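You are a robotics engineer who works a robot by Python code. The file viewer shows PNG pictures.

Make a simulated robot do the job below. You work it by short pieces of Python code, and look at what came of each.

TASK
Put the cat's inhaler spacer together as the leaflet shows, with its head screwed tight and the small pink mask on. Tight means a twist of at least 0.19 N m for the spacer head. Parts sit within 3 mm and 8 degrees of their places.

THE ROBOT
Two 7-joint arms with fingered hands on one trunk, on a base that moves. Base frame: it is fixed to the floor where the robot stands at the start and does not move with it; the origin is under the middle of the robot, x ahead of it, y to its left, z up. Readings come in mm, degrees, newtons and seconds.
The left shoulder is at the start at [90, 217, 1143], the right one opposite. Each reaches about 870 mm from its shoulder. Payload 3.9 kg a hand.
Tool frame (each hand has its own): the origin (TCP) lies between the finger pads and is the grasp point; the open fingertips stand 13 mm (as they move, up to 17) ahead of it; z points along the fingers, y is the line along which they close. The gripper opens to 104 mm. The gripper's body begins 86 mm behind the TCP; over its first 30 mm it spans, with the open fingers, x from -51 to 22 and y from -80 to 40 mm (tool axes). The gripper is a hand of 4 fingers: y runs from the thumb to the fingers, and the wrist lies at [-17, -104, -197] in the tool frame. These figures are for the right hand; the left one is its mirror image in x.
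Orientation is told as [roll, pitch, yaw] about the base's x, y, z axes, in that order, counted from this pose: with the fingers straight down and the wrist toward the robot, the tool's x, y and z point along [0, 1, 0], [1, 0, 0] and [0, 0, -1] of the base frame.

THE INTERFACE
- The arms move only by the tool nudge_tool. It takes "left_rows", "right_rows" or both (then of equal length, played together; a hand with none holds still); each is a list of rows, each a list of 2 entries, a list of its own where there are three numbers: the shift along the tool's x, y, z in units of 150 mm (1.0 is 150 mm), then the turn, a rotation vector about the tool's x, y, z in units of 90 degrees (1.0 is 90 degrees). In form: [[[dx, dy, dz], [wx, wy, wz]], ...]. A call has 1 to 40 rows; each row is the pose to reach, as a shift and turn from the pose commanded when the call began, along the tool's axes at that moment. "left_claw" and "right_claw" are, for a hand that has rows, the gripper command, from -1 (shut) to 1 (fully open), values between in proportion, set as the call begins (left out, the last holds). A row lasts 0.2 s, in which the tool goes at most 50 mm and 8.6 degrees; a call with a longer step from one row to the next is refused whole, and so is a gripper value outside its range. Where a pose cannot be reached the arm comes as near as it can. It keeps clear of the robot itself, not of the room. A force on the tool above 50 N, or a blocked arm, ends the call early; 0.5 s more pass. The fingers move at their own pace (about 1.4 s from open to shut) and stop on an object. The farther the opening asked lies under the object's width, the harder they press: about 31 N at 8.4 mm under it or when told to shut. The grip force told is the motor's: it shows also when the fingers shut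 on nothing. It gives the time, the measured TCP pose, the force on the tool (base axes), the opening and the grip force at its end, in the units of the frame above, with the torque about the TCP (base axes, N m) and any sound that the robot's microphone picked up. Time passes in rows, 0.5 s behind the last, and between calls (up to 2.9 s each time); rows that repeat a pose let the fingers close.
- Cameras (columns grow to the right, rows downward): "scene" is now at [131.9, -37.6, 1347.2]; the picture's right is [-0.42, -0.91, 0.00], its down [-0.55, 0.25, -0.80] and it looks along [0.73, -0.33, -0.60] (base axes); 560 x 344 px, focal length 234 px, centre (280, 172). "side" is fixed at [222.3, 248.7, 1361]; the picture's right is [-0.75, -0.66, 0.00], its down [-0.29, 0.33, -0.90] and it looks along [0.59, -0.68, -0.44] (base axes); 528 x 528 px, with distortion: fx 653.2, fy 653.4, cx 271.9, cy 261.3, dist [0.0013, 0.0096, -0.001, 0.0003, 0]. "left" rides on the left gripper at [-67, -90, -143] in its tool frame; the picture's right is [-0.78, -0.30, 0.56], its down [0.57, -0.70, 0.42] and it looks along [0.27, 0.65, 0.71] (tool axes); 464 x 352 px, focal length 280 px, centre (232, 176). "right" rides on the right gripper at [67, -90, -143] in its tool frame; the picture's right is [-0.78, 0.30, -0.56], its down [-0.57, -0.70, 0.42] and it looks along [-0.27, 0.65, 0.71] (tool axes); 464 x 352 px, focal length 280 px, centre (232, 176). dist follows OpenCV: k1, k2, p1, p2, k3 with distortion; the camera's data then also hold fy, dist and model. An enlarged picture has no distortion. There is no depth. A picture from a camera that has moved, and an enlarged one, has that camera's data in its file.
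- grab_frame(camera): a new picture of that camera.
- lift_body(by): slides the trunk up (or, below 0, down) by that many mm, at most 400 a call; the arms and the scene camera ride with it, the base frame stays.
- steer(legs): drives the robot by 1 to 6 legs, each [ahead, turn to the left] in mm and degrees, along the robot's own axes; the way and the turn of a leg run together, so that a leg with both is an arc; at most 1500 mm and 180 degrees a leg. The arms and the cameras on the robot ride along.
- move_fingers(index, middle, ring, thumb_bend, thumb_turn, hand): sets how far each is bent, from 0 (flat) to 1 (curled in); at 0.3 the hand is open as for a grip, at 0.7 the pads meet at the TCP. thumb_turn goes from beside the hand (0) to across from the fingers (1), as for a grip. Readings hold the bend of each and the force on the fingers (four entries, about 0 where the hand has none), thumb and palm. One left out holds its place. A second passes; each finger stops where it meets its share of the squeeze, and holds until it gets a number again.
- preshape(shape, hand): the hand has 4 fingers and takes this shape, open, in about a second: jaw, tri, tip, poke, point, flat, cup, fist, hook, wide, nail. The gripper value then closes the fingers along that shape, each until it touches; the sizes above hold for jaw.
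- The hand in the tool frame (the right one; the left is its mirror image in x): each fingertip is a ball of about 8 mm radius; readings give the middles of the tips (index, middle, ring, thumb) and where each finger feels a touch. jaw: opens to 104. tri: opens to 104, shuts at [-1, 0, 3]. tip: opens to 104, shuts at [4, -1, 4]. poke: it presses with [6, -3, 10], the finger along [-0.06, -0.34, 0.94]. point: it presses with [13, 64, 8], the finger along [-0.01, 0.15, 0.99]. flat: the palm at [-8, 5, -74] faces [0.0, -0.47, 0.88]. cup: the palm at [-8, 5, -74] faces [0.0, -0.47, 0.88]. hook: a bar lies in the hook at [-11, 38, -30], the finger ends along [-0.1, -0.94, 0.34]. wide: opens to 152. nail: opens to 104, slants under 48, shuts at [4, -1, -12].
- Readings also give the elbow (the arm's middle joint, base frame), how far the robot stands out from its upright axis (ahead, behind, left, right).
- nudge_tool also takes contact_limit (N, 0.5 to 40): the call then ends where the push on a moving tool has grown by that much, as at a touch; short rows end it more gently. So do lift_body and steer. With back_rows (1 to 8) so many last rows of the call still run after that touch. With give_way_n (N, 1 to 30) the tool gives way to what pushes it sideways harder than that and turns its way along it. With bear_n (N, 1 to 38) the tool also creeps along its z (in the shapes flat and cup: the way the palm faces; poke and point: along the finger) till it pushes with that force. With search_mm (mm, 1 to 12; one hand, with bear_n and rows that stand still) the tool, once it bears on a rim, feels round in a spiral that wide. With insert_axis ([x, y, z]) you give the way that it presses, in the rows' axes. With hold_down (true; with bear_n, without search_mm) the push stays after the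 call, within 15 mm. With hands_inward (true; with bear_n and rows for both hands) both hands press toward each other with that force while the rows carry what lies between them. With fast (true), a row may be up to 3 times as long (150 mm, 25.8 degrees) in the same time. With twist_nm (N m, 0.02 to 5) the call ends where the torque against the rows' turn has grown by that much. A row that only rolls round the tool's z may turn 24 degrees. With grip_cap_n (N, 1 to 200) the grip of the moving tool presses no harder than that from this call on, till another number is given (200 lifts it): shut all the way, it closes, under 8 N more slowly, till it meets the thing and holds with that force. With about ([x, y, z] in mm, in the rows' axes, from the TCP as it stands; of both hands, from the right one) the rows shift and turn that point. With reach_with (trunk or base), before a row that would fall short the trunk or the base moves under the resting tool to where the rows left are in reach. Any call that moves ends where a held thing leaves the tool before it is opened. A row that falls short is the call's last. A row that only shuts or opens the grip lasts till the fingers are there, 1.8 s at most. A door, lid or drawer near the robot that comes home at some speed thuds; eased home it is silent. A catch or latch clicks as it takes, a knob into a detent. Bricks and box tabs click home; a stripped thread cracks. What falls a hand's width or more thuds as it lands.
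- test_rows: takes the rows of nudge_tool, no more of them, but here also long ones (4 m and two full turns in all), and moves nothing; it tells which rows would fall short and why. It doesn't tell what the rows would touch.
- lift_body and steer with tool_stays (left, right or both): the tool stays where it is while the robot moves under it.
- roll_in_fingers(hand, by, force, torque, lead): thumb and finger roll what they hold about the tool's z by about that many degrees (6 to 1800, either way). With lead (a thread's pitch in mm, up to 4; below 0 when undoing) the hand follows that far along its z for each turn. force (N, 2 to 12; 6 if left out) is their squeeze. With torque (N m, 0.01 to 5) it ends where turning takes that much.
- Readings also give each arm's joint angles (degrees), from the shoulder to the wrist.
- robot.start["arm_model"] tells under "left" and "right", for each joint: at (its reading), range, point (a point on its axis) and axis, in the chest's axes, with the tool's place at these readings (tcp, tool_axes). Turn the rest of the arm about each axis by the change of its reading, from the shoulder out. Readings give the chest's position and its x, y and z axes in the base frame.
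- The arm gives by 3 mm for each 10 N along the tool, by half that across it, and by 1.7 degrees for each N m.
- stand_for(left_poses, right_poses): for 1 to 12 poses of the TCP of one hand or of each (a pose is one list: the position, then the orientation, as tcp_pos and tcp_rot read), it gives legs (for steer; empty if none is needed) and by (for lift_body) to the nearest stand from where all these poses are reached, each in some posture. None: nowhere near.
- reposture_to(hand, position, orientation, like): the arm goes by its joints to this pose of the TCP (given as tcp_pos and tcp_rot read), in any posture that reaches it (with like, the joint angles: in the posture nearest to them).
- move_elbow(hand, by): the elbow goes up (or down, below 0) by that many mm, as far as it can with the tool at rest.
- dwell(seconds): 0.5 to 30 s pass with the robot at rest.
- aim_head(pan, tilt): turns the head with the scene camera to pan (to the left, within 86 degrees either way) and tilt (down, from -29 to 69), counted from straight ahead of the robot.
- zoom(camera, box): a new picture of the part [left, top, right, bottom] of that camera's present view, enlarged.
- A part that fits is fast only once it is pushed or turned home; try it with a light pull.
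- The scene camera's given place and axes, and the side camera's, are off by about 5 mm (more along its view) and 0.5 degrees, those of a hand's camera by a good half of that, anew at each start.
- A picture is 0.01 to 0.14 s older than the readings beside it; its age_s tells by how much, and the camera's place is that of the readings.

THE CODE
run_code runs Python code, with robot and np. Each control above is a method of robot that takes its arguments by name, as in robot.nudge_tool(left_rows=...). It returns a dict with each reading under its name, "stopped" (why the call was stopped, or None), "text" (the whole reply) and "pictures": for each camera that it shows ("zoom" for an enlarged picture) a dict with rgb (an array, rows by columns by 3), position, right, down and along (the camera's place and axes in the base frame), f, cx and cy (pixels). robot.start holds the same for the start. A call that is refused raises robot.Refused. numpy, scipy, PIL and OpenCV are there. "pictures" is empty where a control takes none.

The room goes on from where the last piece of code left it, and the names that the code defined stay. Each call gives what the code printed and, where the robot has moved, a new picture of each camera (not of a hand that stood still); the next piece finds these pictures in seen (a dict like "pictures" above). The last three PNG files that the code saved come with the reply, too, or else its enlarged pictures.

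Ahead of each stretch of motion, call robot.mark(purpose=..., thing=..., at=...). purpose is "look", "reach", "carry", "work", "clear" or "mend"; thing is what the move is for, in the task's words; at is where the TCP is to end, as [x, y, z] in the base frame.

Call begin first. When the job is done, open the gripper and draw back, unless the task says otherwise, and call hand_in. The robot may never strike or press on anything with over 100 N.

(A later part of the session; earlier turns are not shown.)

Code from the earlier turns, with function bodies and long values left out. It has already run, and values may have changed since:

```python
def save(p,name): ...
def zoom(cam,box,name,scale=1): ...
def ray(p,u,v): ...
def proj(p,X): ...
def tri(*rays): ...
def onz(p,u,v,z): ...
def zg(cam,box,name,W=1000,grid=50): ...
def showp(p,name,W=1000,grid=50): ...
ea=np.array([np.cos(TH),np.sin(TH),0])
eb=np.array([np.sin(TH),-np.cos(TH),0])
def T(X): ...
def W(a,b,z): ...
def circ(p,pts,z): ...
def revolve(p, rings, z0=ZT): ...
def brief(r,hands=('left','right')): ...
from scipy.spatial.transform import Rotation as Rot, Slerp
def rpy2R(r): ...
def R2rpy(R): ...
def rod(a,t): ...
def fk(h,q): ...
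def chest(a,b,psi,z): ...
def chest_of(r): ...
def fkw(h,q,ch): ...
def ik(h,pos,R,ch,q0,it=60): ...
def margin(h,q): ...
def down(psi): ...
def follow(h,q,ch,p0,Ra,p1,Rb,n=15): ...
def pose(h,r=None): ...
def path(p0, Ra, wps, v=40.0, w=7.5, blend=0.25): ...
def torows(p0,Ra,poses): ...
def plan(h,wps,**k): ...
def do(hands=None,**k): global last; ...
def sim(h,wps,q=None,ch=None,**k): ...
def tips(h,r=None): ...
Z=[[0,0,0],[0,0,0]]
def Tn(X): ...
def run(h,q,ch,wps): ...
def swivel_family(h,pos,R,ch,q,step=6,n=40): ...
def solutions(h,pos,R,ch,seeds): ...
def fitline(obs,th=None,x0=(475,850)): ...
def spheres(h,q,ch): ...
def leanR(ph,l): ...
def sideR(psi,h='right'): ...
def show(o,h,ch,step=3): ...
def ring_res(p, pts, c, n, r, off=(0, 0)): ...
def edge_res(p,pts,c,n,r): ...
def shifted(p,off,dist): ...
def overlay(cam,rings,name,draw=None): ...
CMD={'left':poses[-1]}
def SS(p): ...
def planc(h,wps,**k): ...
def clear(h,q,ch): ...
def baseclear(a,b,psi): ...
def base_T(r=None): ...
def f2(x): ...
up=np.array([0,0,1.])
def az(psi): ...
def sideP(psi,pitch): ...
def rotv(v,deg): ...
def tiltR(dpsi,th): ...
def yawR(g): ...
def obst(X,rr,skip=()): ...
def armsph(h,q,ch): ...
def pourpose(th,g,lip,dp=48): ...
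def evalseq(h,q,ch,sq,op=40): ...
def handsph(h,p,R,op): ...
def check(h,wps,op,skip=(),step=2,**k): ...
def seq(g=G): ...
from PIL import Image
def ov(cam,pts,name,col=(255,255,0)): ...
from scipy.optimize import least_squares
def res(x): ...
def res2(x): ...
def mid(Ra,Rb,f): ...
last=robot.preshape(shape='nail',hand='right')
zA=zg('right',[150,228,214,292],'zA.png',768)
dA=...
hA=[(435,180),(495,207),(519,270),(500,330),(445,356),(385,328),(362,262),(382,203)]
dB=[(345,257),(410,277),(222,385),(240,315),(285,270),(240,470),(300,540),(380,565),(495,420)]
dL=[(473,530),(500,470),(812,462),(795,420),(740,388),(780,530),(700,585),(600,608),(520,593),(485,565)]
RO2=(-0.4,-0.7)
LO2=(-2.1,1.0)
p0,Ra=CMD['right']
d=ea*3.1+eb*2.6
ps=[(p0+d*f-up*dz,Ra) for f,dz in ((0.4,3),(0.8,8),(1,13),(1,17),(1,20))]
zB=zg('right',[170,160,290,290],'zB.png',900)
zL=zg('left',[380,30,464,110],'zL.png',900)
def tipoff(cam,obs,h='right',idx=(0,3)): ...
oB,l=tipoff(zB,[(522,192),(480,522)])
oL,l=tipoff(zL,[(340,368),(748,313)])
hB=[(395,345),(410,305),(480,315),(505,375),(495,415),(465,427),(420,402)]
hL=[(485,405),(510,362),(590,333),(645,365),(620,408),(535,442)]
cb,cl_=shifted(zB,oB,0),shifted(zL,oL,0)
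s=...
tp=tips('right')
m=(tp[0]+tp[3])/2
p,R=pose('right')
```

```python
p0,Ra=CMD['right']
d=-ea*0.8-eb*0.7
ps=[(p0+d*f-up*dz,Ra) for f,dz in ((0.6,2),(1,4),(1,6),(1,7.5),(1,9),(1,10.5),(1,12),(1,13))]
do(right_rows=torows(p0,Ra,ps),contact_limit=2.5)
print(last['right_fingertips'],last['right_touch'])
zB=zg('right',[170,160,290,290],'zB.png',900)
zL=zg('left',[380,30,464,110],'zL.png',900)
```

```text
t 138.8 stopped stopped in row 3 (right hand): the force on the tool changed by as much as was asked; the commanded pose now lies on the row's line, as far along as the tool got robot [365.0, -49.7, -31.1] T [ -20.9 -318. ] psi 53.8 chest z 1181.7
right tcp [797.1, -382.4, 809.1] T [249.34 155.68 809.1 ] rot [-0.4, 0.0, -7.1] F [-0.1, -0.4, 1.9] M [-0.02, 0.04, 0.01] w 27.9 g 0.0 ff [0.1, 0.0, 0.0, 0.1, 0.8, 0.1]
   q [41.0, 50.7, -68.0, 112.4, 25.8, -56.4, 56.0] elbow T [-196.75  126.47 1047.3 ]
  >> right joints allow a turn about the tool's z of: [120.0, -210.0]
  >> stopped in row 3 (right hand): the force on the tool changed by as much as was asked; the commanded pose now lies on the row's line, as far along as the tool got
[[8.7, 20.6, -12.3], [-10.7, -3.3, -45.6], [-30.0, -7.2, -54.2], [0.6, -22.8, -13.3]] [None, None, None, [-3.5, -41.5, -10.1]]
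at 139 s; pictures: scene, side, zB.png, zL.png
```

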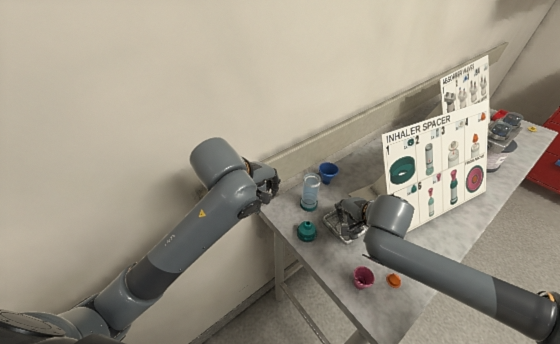

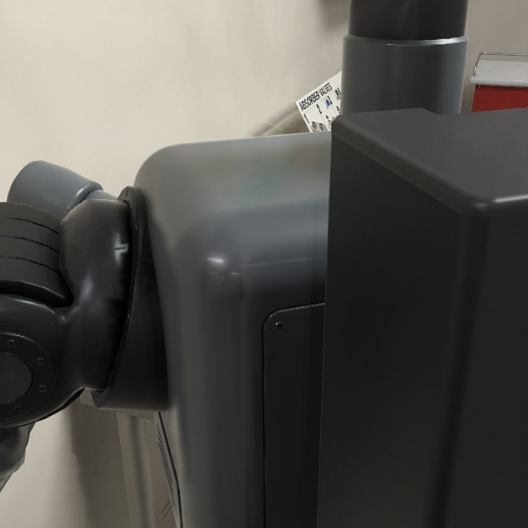

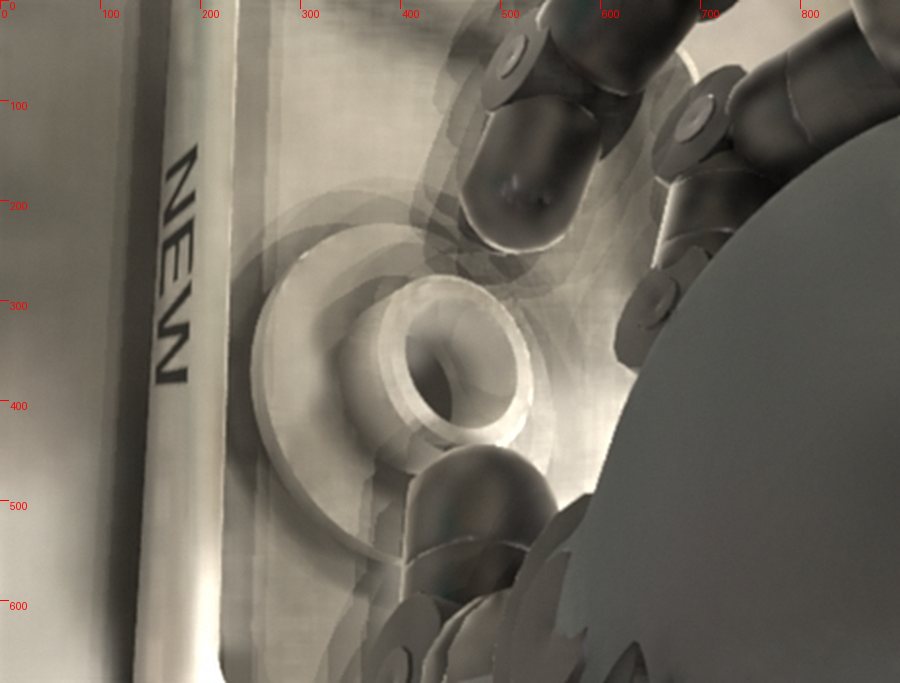

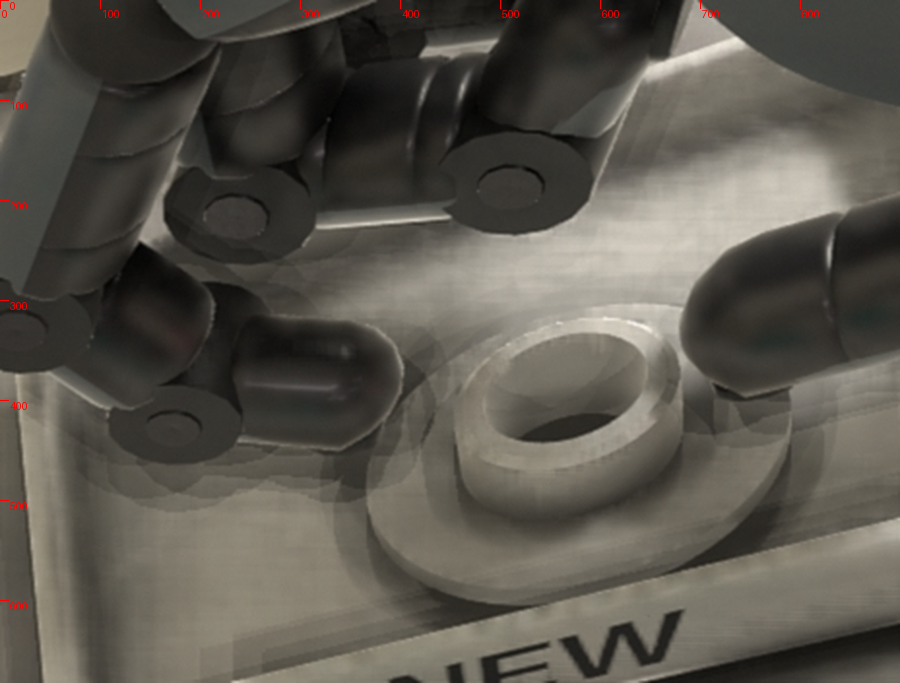

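```python
p,R=pose('right'); CMD['right']=(p,R)
tp=tips('right'); SEATm=(tp[0]+tp[3])/2
hB=[(405,345),(420,305),(490,315),(517,375),(506,415),(476,428),(431,402)]
for o in ((-0.4,-0.7),(-2.3,-2.1)):
    for z in (814,816): print(o,z,T(np.r_[circ(shifted(zB,o,0),hB,z)[0],z]))
print(T(SEATm))
SE=W(249.6,150.6,0)
pT=SE-R@np.array([-0.5,0.5,0]); pT[2]=841
ps=[(p+up*6,R),(p+up*16+(pT-p)*[1,1,0]*0.3,R),(p+up*26+(pT-p)*[1,1,0]*0.7,R),(pT,R)]
do(right_rows=torows(p,R,ps)); CMD['right']=ps[-1]
last=robot.preshape(shape='tri',hand='right'); brief(last,['right']); print(last['right_fingertips'])
```

```text
(-0.4, -0.7) 814 [249.33 152.02 814.  ]
(-0.4, -0.7) 816 [248.68 150.54 816.  ]
(-2.3, -2.1) 814 [250.67 149.9  814.  ]
(-2.3, -2.1) 816 [250.02 148.42 816.  ]
[250.74 151.02 821.87]
t 139.8 stopped None robot [365.0, -49.7, -31.1] T [ -20.9 -318. ] psi 53.8 chest z 1181.7
right tcp [793.6, -377.1, 838.6] T [248.15 149.44 838.6 ] rot [-0.5, 0.0, -7.1] F [0.0, 0.0, 0.7] M [-0.01, -0.02, 0.04] w 28.0 g 0.0 ff [0.0, 0.0, 0.0, 0.0, 0.0, 0.0]
   q [42.4, 52.4, -66.1, 116.9, 28.4, -60.1, 56.1] elbow T [-199.26  131.71 1059.8 ]
  >> right joints allow a turn about the tool's z of: [120.0, -210.0]
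t 140.7 stopped None robot [365.0, -49.7, -31.1] T [ -20.9 -318. ] psi 53.8 chest z 1181.7
right tcp [793.9, -377.1, 838.5] T [248.43 149.56 838.5 ] rot [-0.5, 0.0, -7.1] F [-0.3, 0.3, 0.3] M [0.01, -0.01, -0.01] w 92.2 g 0.1 ff [0.0, 0.0, 0.1, 0.0, 0.1, 0.0]
   q [42.4, 52.4, -66.1, 116.9, 28.5, -60.1, 56.1] elbow T [-199.26  131.71 1059.8 ]
[[12.3, 56.0, 2.5], [-10.4, 56.4, 3.7], [-30.0, -7.2, -54.2], [0.2, -59.3, 1.5]]
at 141 s; pictures: scene, right, side
```

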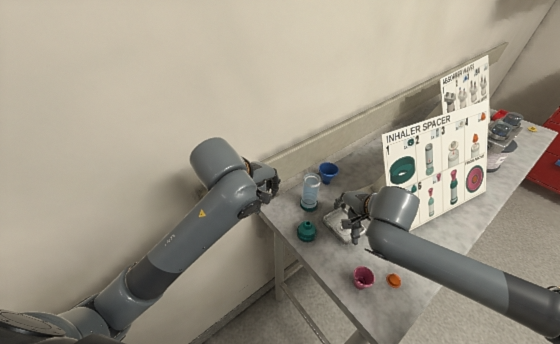

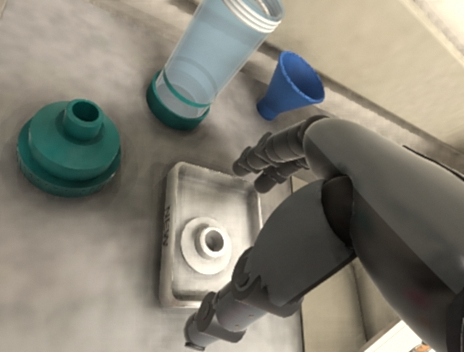

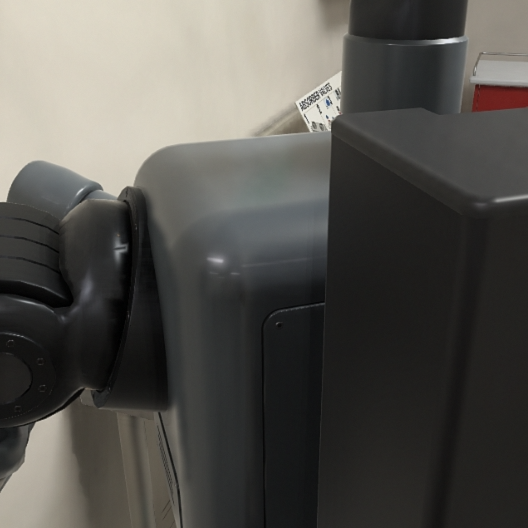

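```python
p0,Ra=CMD['right']
d=ea*0.8+eb*0.3
ps=[(p0+d*f-up*dz,Ra) for f,dz in ((0,0),(0.3,0.5),(0.6,1.5),(1,3),(1,6),(1,9),(1,12),(1,14))]
do(right_rows=torows(p0,Ra,ps),right_claw=2*29/104-1,contact_limit=2); CMD['right']=ps[-1] if not last['stopped'] else pose('right')
print(last['right_fingertips'],last.get('right_touch'))
zB=zg('right',[170,170,290,290],'zB.png',900)
zL=zg('left',[380,30,464,110],'zL.png',900)
```

```text
t 146.0 stopped None robot [365.0, -49.7, -31.1] T [ -20.9 -318. ] psi 53.8 chest z 1181.7
right tcp [794.7, -375.8, 824.9] T [249.67 148.66 824.9 ] rot [-0.5, 0.0, -7.1] F [0.4, 0.0, -0.5] M [-0.02, -0.03, 0.0] w 29.0 g 0.0 ff [0.0, 0.0, 0.0, 0.0, 0.0, 0.0]
   q [41.5, 51.2, -66.9, 115.1, 26.9, -58.9, 56.1] elbow T [-195.73  128.2  1053.  ]
  >> right joints allow a turn about the tool's z of: [80.0, -210.0]
[[9.5, 21.0, 3.4], [-11.1, 22.1, 4.5], [-30.0, -7.2, -54.2], [0.0, -23.2, 2.3]] None
at 146 s; pictures: scene, right, side, zB.png, zL.png
```

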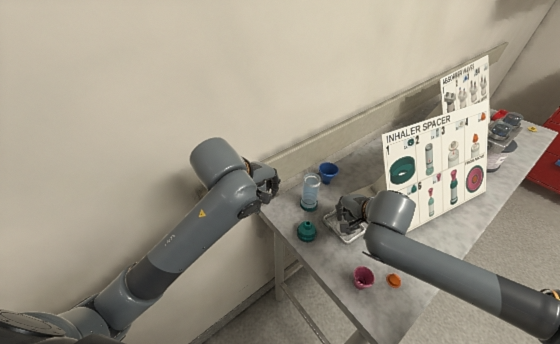

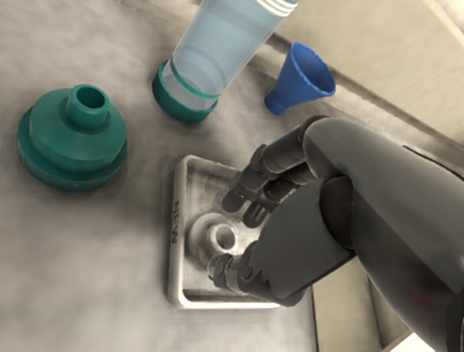

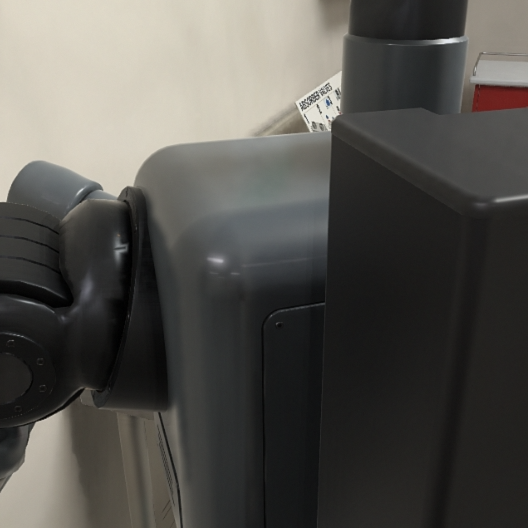

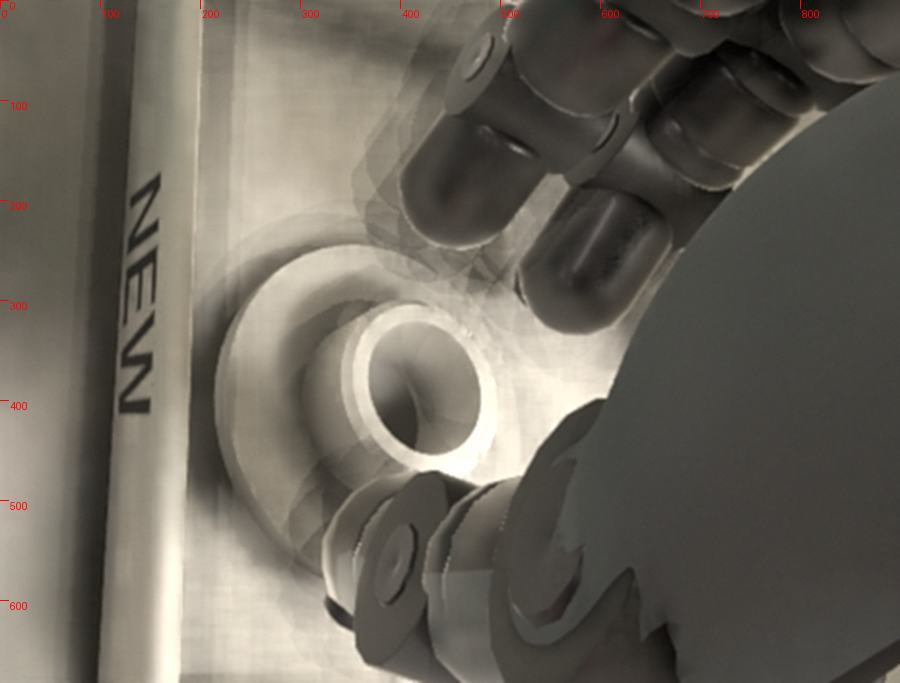

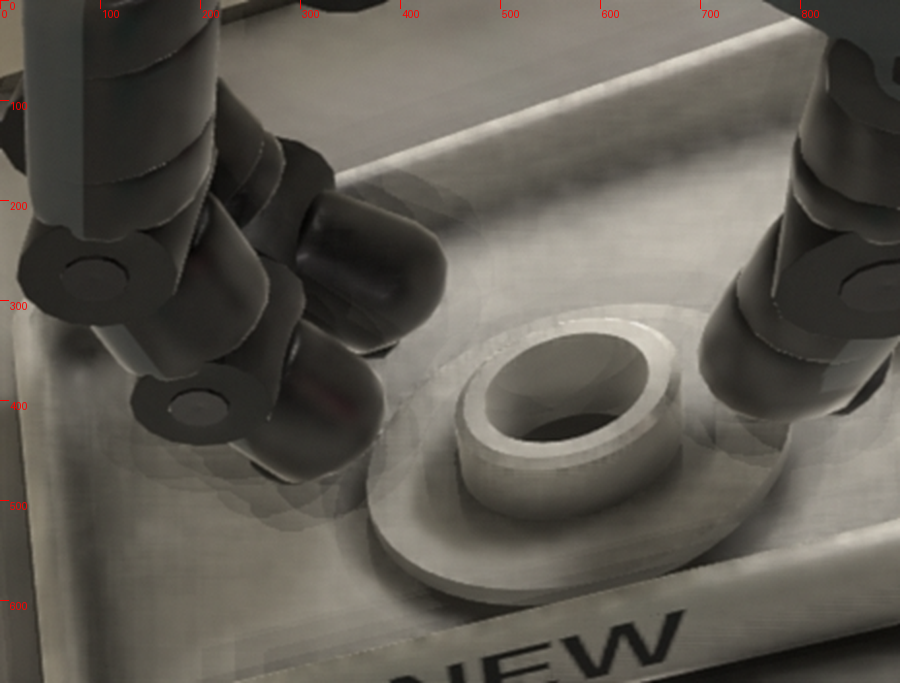

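```python
oB,l=tipoff(zB,[(460,190),(582,272)],idx=(0,1)); print(oB,l)
oL,l=tipoff(zL,[(318,417),(382,283),(765,355)],idx=(0,1,3)); print(oL,l)
hB=[(369,380),(383,337),(415,320),(458,342),(481,400),(468,440),(435,455),(392,432)]
hL=[(485,405),(510,362),(590,333),(645,365),(620,408),(535,442)]
p,R=pose('right')
for z in (813,814.5,816):
    a_=np.r_[circ(shifted(zB,oB,0),hB,z)[0],z]; b_=np.r_[circ(shifted(zL,oL,0),hL,z)[0],z]
    print(z,(R.T@(a_-p)).round(1),(R.T@(b_-p)).round(1), circ(shifted(zB,oB,0),hB,z)[1].round(2))
```

```text
[-3.46 -2.51] [array([-3.71, -2.79]), array([-3.22, -2.24])]
[-2.41  2.68] [array([-2.57,  3.24]), array([-4.42,  3.79]), array([-0.24,  1.02])]
813 [ 0.5  0.8 11.9] [-2.2 -1.  11.9] 7.88
814.5 [ 1.2 -0.1 10.4] [-1.  -1.4 10.4] 7.81
816 [ 1.9 -1.   8.9] [ 0.3 -1.9  8.9] 7.73
at 146 s; pictures: none, as the robot has not moved
```

```python
p0,Ra=CMD['right']
Rg=Ra@Rot.from_euler('x',-3.5,degrees=True).as_matrix()
d=Ra@np.array([1.0,-2.0,0])+(Ra-Rg)@np.array([0,0,3.5])
ps=[(p0+d*f-up*dz,mid(Ra,Rg,f)) for f,dz in ((0.5,0),(1,0.5),(1,1.5),(1,3),(1,4.5),(1,6),(1,7),(1,8),(1,9),(1,10),(1,11),(1,12),(1,13))]
do(right_rows=torows(p0,Ra,ps),right_claw=2*21.5/104-1,contact_limit=3); CMD['right']=ps[-1] if not last['stopped'] else (pose('right')[0],Rg)
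print(last['right_fingertips'],last.get('right_touch'))
zB=zg('right',[170,170,290,290],'zB.png',900)
zL=zg('left',[380,30,464,110],'zL.png',900)
```

```text
t 148.1 stopped stopped in row 8 (right hand): the force on the tool changed by as much as was asked; the commanded pose now lies on the row's line, as far along as the tool got robot [365.0, -49.7, -31.1] T [ -20.9 -318. ] psi 53.8 chest z 1181.7
right tcp [792.5, -374.6, 820.3] T [248.1  146.71 820.3 ] rot [0.1, -3.2, -7.0] F [-0.4, 0.3, 0.9] M [-0.01, 0.0, 0.01] w 20.0 g 0.1 ff [0.1, 0.0, 0.1, 0.1, 1.1, 0.0]
   q [38.3, 51.8, -66.6, 115.8, 21.3, -56.0, 58.1] elbow T [-208.52  124.04 1041.8 ]
  >> right joints allow a turn about the tool's z of: [80.0, -220.0]
  >> stopped in row 8 (right hand): the force on the tool changed by as much as was asked; the commanded pose now lies on the row's line, as far along as the tool got
[[7.9, 19.0, 3.8], [-11.0, 18.2, 4.2], [-30.0, -7.2, -54.2], [0.4, -18.8, 2.9]] [None, None, None, [0.1, -20.8, 11.7]]
at 148 s; pictures: scene, right, side, zB.png, zL.png
```

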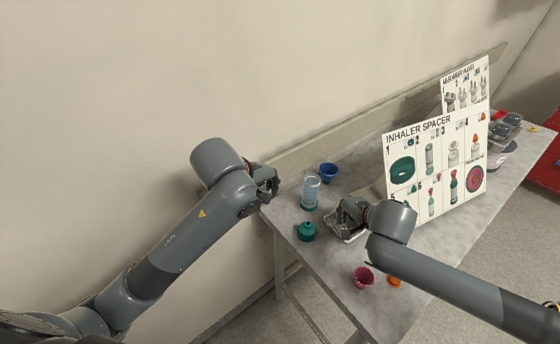

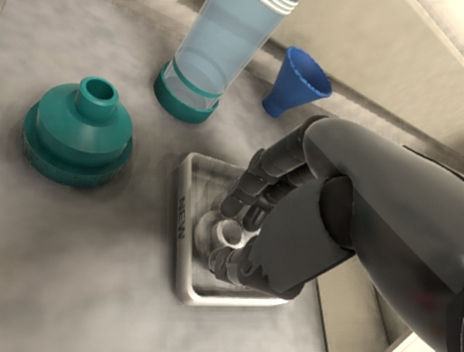

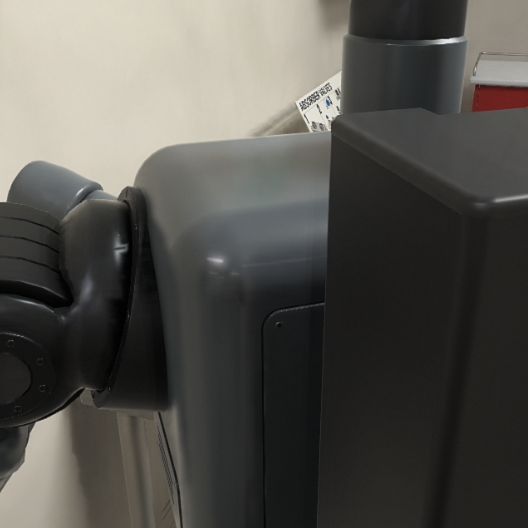

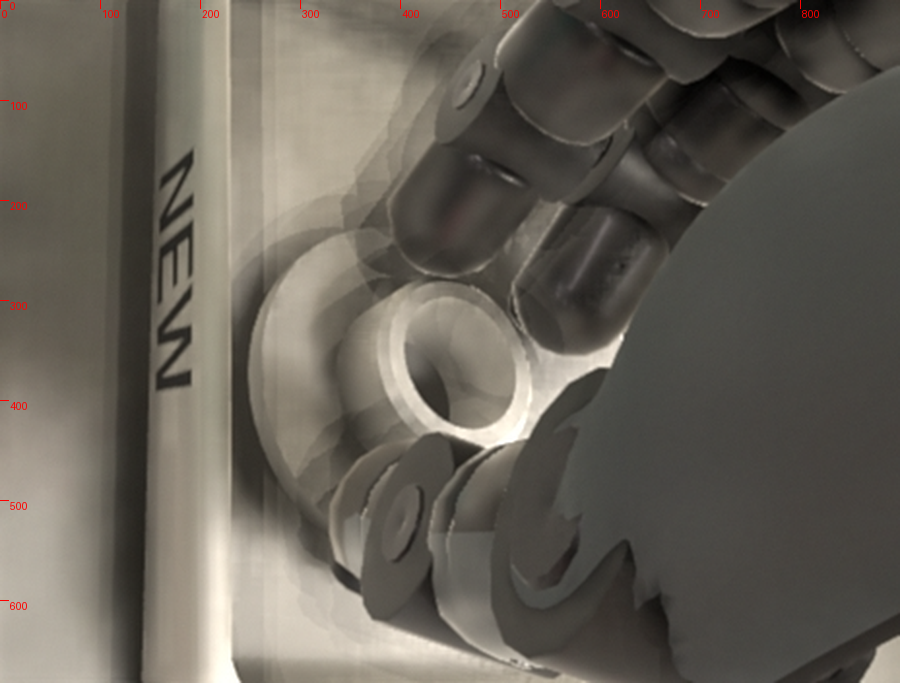

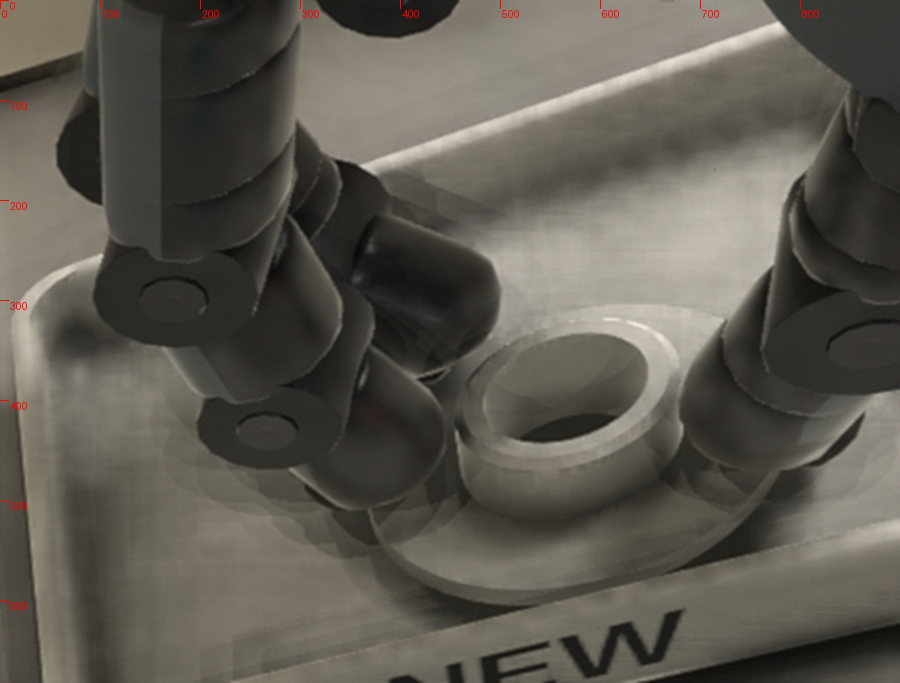

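```python
rows=[[[0,0,0],[a_/90,0,0]] for a_ in (0.75,1.5,1.5,1.5,1.5,1.5)]
do(right_rows=rows,bear_n=4,about=[0,-20,11])
print(last['right_fingertips'],last.get('right_touch'))
zB=zg('right',[170,170,290,290],'zB.png',900)
zL=zg('left',[380,30,464,110],'zL.png',900)
```

```text
t 149.5 stopped None robot [365.0, -49.7, -31.1] T [ -20.9 -318. ] psi 53.8 chest z 1181.7
right tcp [792.9, -375.0, 820.6] T [248.32 147.23 820.6 ] rot [-0.2, -2.0, -7.1] F [0.7, -0.1, 4.6] M [0.0, -0.04, 0.0] w 21.0 g 0.1 ff [0.1, 2.6, 0.0, 0.0, 1.0, 0.0]
   q [39.3, 51.3, -66.8, 115.2, 23.1, -56.8, 57.2] elbow T [-203.85  125.56 1043.6 ]
  >> right joints allow a turn about the tool's z of: [80.0, -220.0]
[[7.9, 19.0, 3.8], [-10.8, 17.6, 4.4], [-30.0, -7.2, -54.2], [-0.2, -20.6, 3.3]] [None, [-9.8, 15.5, 13.0], None, [-0.7, -20.8, 11.0]]
at 150 s; pictures: scene, side, zB.png, zL.png
```

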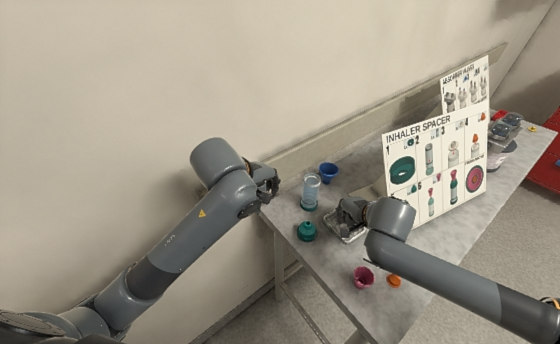

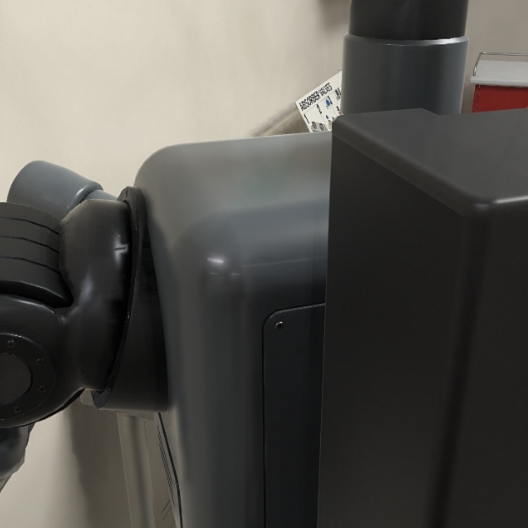

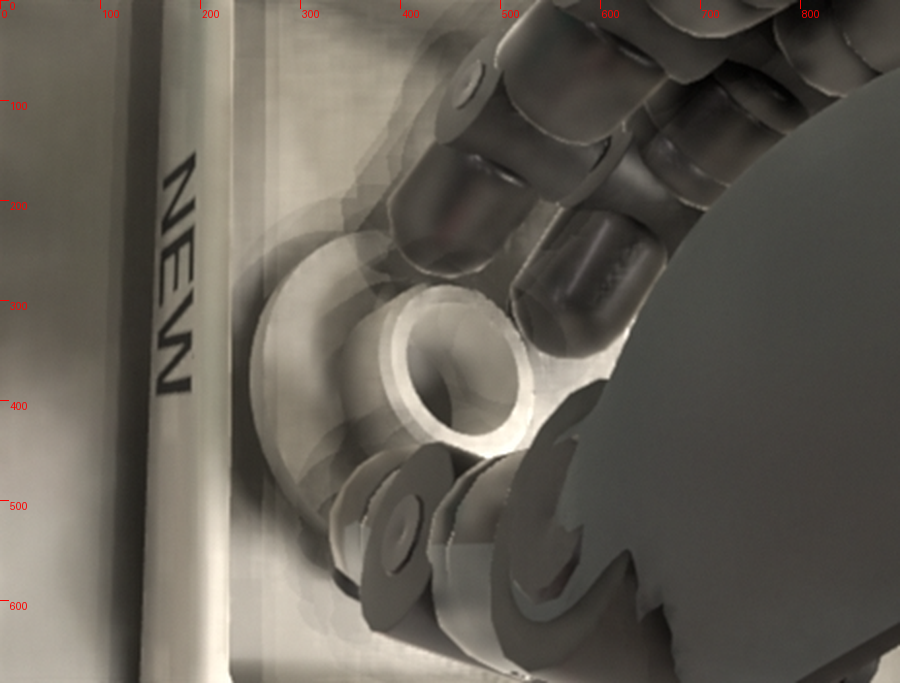

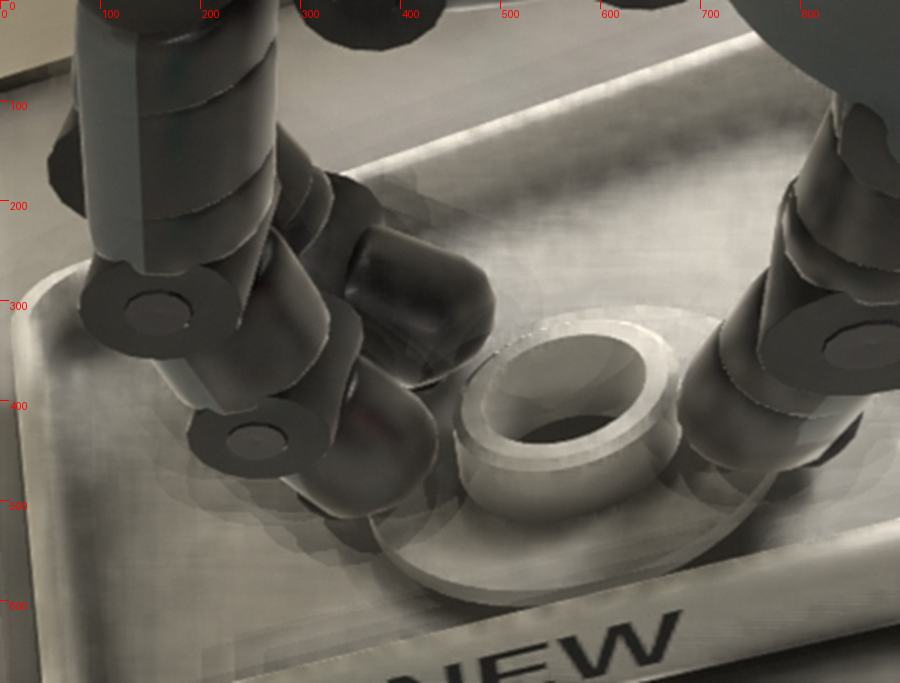

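```python
do(right_rows=[Z]*8,right_claw=-1,grip_cap_n=5.5,bear_n=3.5)
print(last['right_fingertips'],last.get('right_touch'))
zB=zg('right',[170,170,290,290],'zB.png',900)
zL=zg('left',[380,30,464,110],'zL.png',900)
```

```text
t 151.5 stopped None robot [365.0, -49.7, -31.1] T [ -20.9 -318. ] psi 53.8 chest z 1181.0
right tcp [792.4, -375.0, 820.0] T [247.86 147.04 820.  ] rot [-0.1, -2.1, -7.1] F [-0.5, -0.1, 3.7] M [-0.02, -0.04, 0.0] w 11.6 g 5.5 ff [5.9, 1.5, 0.1, 0.0, 6.4, 0.0]
   q [39.1, 51.5, -66.7, 115.4, 23.0, -56.8, 57.3] elbow T [-205.2   122.83 1046.7 ]
  >> right joints allow a turn about the tool's z of: [80.0, -220.0]
[[7.6, 16.7, 4.7], [-11.3, 10.3, 4.0], [-29.5, -5.8, -62.1], [-0.4, -18.7, 2.9]] [[3.6, 18.2, 13.4], [-7.3, 6.0, 3.2], None, [-1.4, -18.8, 10.4]]
at 151 s; pictures: scene, right, side, zB.png, zL.png
```

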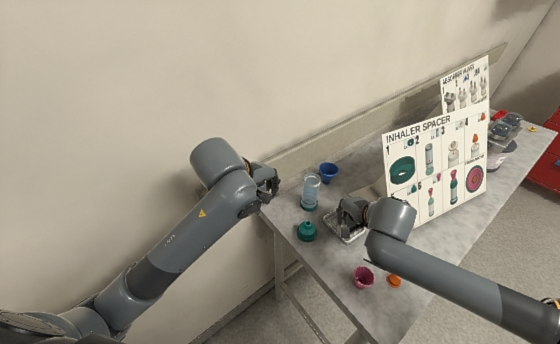

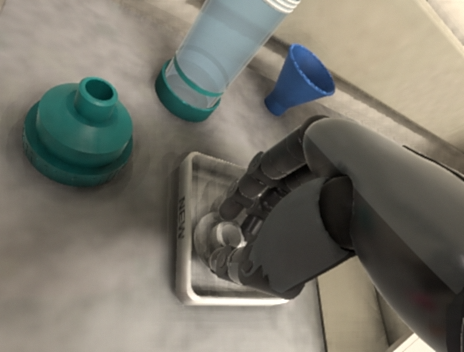

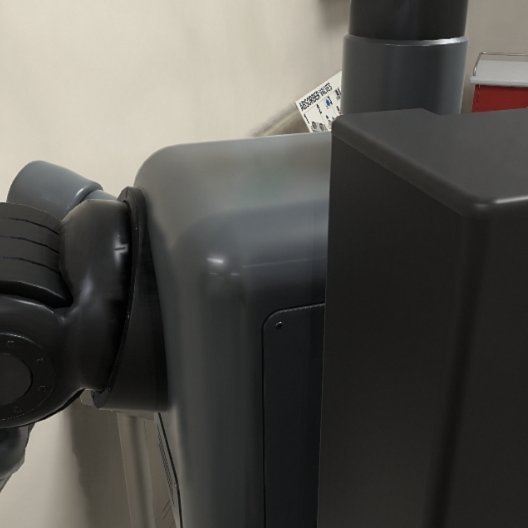

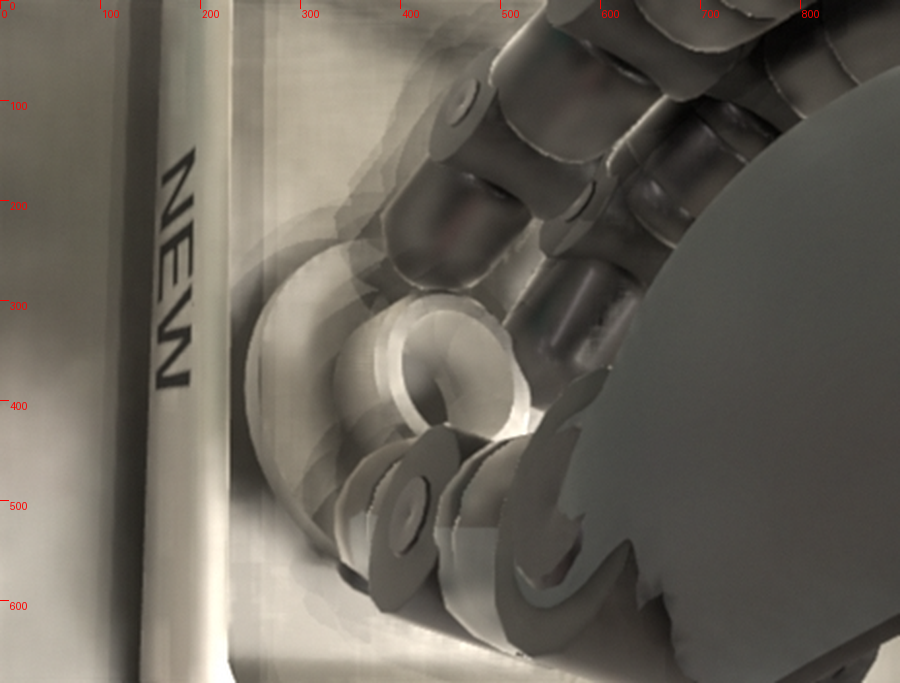

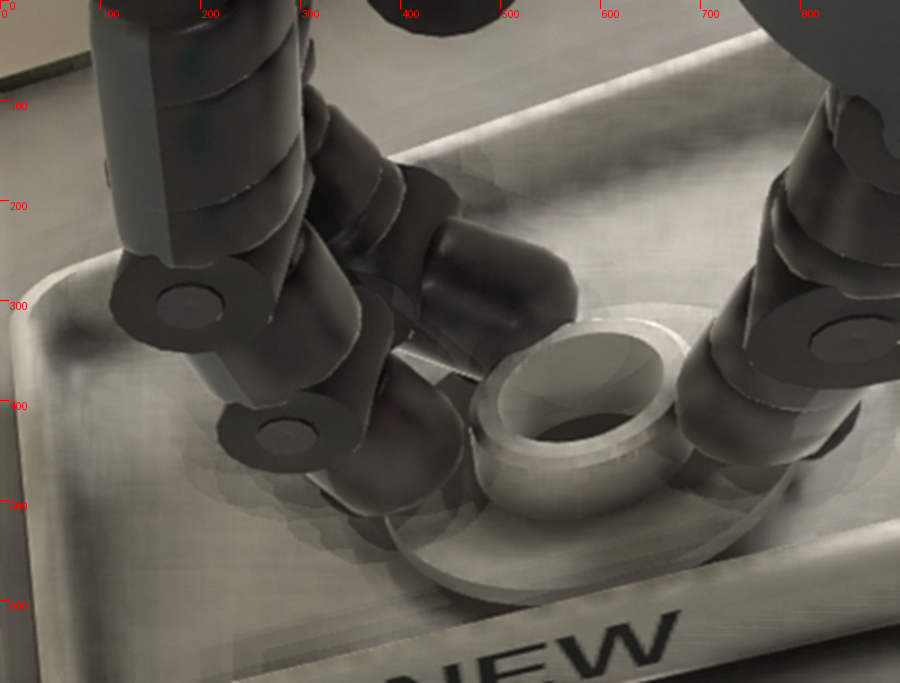

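```python
robot.mark(purpose='carry',thing='white valve seat',at=[float(x) for x in W(380,132,930)])
p,R=pose('right'); 
ps=[(p+up*dz,R) for dz in (2,5,8,11,12)]
do(right_rows=torows(p,R,ps)); CMD['right']=(pose('right')[0],R)
print(last['right_fingertips'],last.get('right_touch'))
zB1=zg('right',[170,170,290,290],'zB.png',900)
zL1=zg('left',[380,30,464,110],'zL.png',900)
```

```text
t 152.7 stopped None robot [365.0, -49.7, -31.1] T [ -20.9 -318. ] psi 53.8 chest z 1181.0
right tcp [792.7, -375.1, 830.9] T [248.09 147.25 830.9 ] rot [-0.2, -1.9, -7.1] F [0.5, -0.5, 0.6] M [-0.01, -0.03, -0.02] w 14.4 g 3.7 ff [3.5, 1.1, 0.0, 0.0, 4.6, 0.0]
   q [39.9, 52.2, -65.9, 116.7, 24.6, -58.1, 57.0] elbow T [-204.59  125.79 1049.1 ]
  >> right joints allow a turn about the tool's z of: [80.0, -220.0]
[[7.7, 17.1, 3.6], [-10.6, 10.8, 2.8], [-29.8, -5.6, -61.0], [-0.4, -18.7, 2.9]] [[3.2, 19.2, 12.8], [-7.1, 5.8, 3.1], None, [-0.2, -18.8, 10.7]]
at 153 s; pictures: scene, right, side, zB.png, zL.png
```

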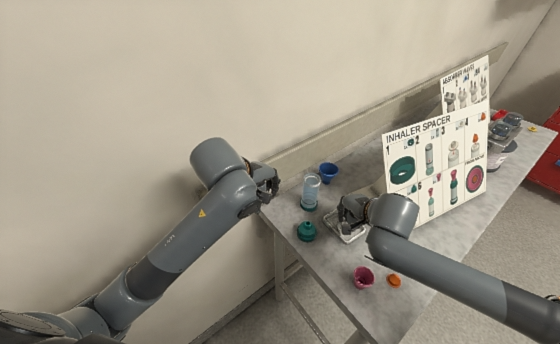

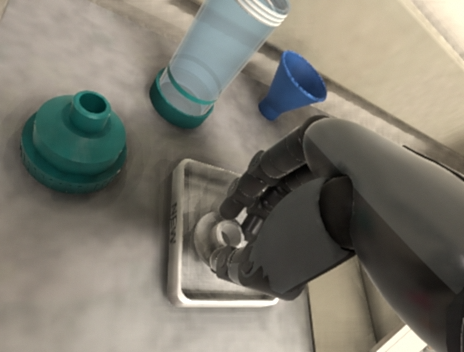

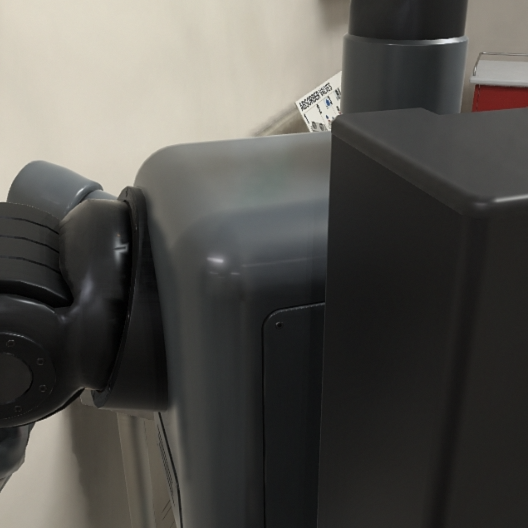

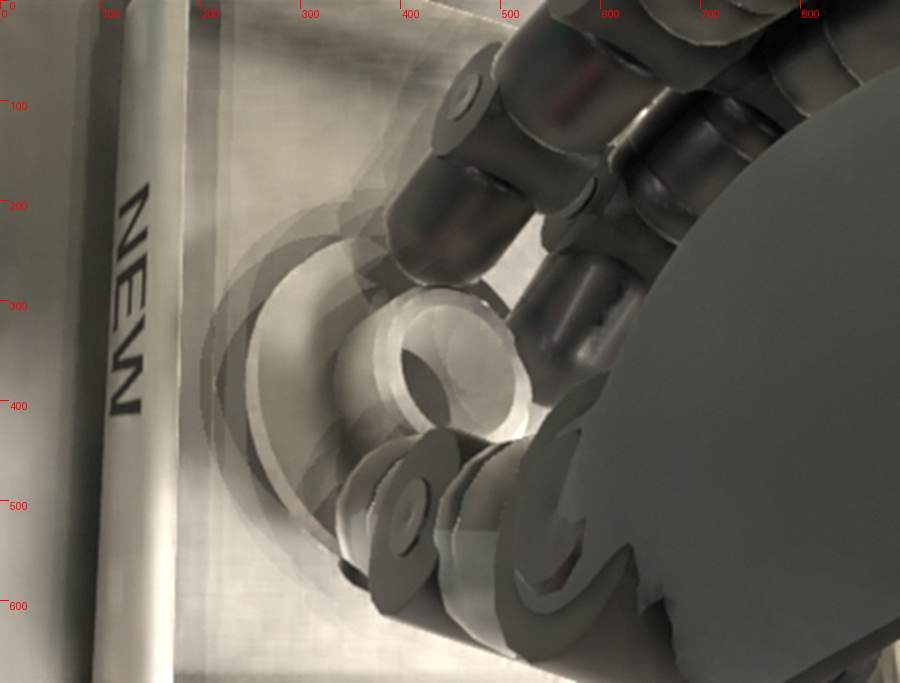

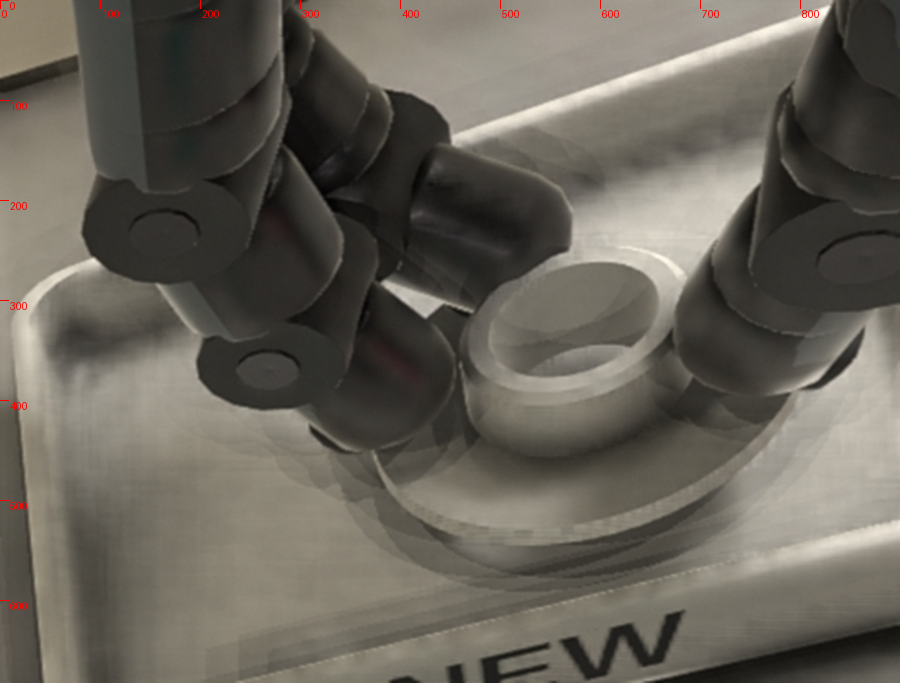

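```python
last=robot.dwell(seconds=3); brief(last,['right']); print(last['right_fingertips'],last.get('right_touch'))
zB2=zg('right',[170,170,290,290],'zB.png',900)
zL2=zg('left',[380,30,464,110],'zL.png',900)
a_=np.array(Image.fromarray(zB1['rgb']).convert('L'),float); b_=np.array(Image.fromarray(zB2['rgb']).convert('L'),float)
Image.fromarray(np.dstack([a_,b_,b_]).astype(np.uint8)).save('d.png')
```

```text
t 155.7 stopped None robot [365.0, -49.7, -31.1] T [ -20.9 -318. ] psi 53.8 chest z 1180.2
right tcp [792.7, -375.1, 830.7] T [248.09 147.25 830.7 ] rot [-0.2, -1.9, -7.1] F [0.3, -0.3, 0.0] M [0.01, 0.02, 0.01] w 14.4 g 3.5 ff [3.5, 1.1, 0.0, 0.0, 4.7, 0.0]
   q [39.9, 52.1, -65.9, 116.7, 24.6, -58.1, 57.0] elbow T [-204.59  125.79 1049.1 ]
[[7.7, 17.1, 3.6], [-10.6, 10.8, 2.8], [-29.8, -5.6, -61.0], [-0.4, -18.7, 2.9]] [[3.6, 19.4, 12.8], [-7.1, 5.5, 3.1], None, [-1.1, -18.9, 10.8]]
at 156 s; pictures: scene, side, zB.png, zL.png, d.png
```

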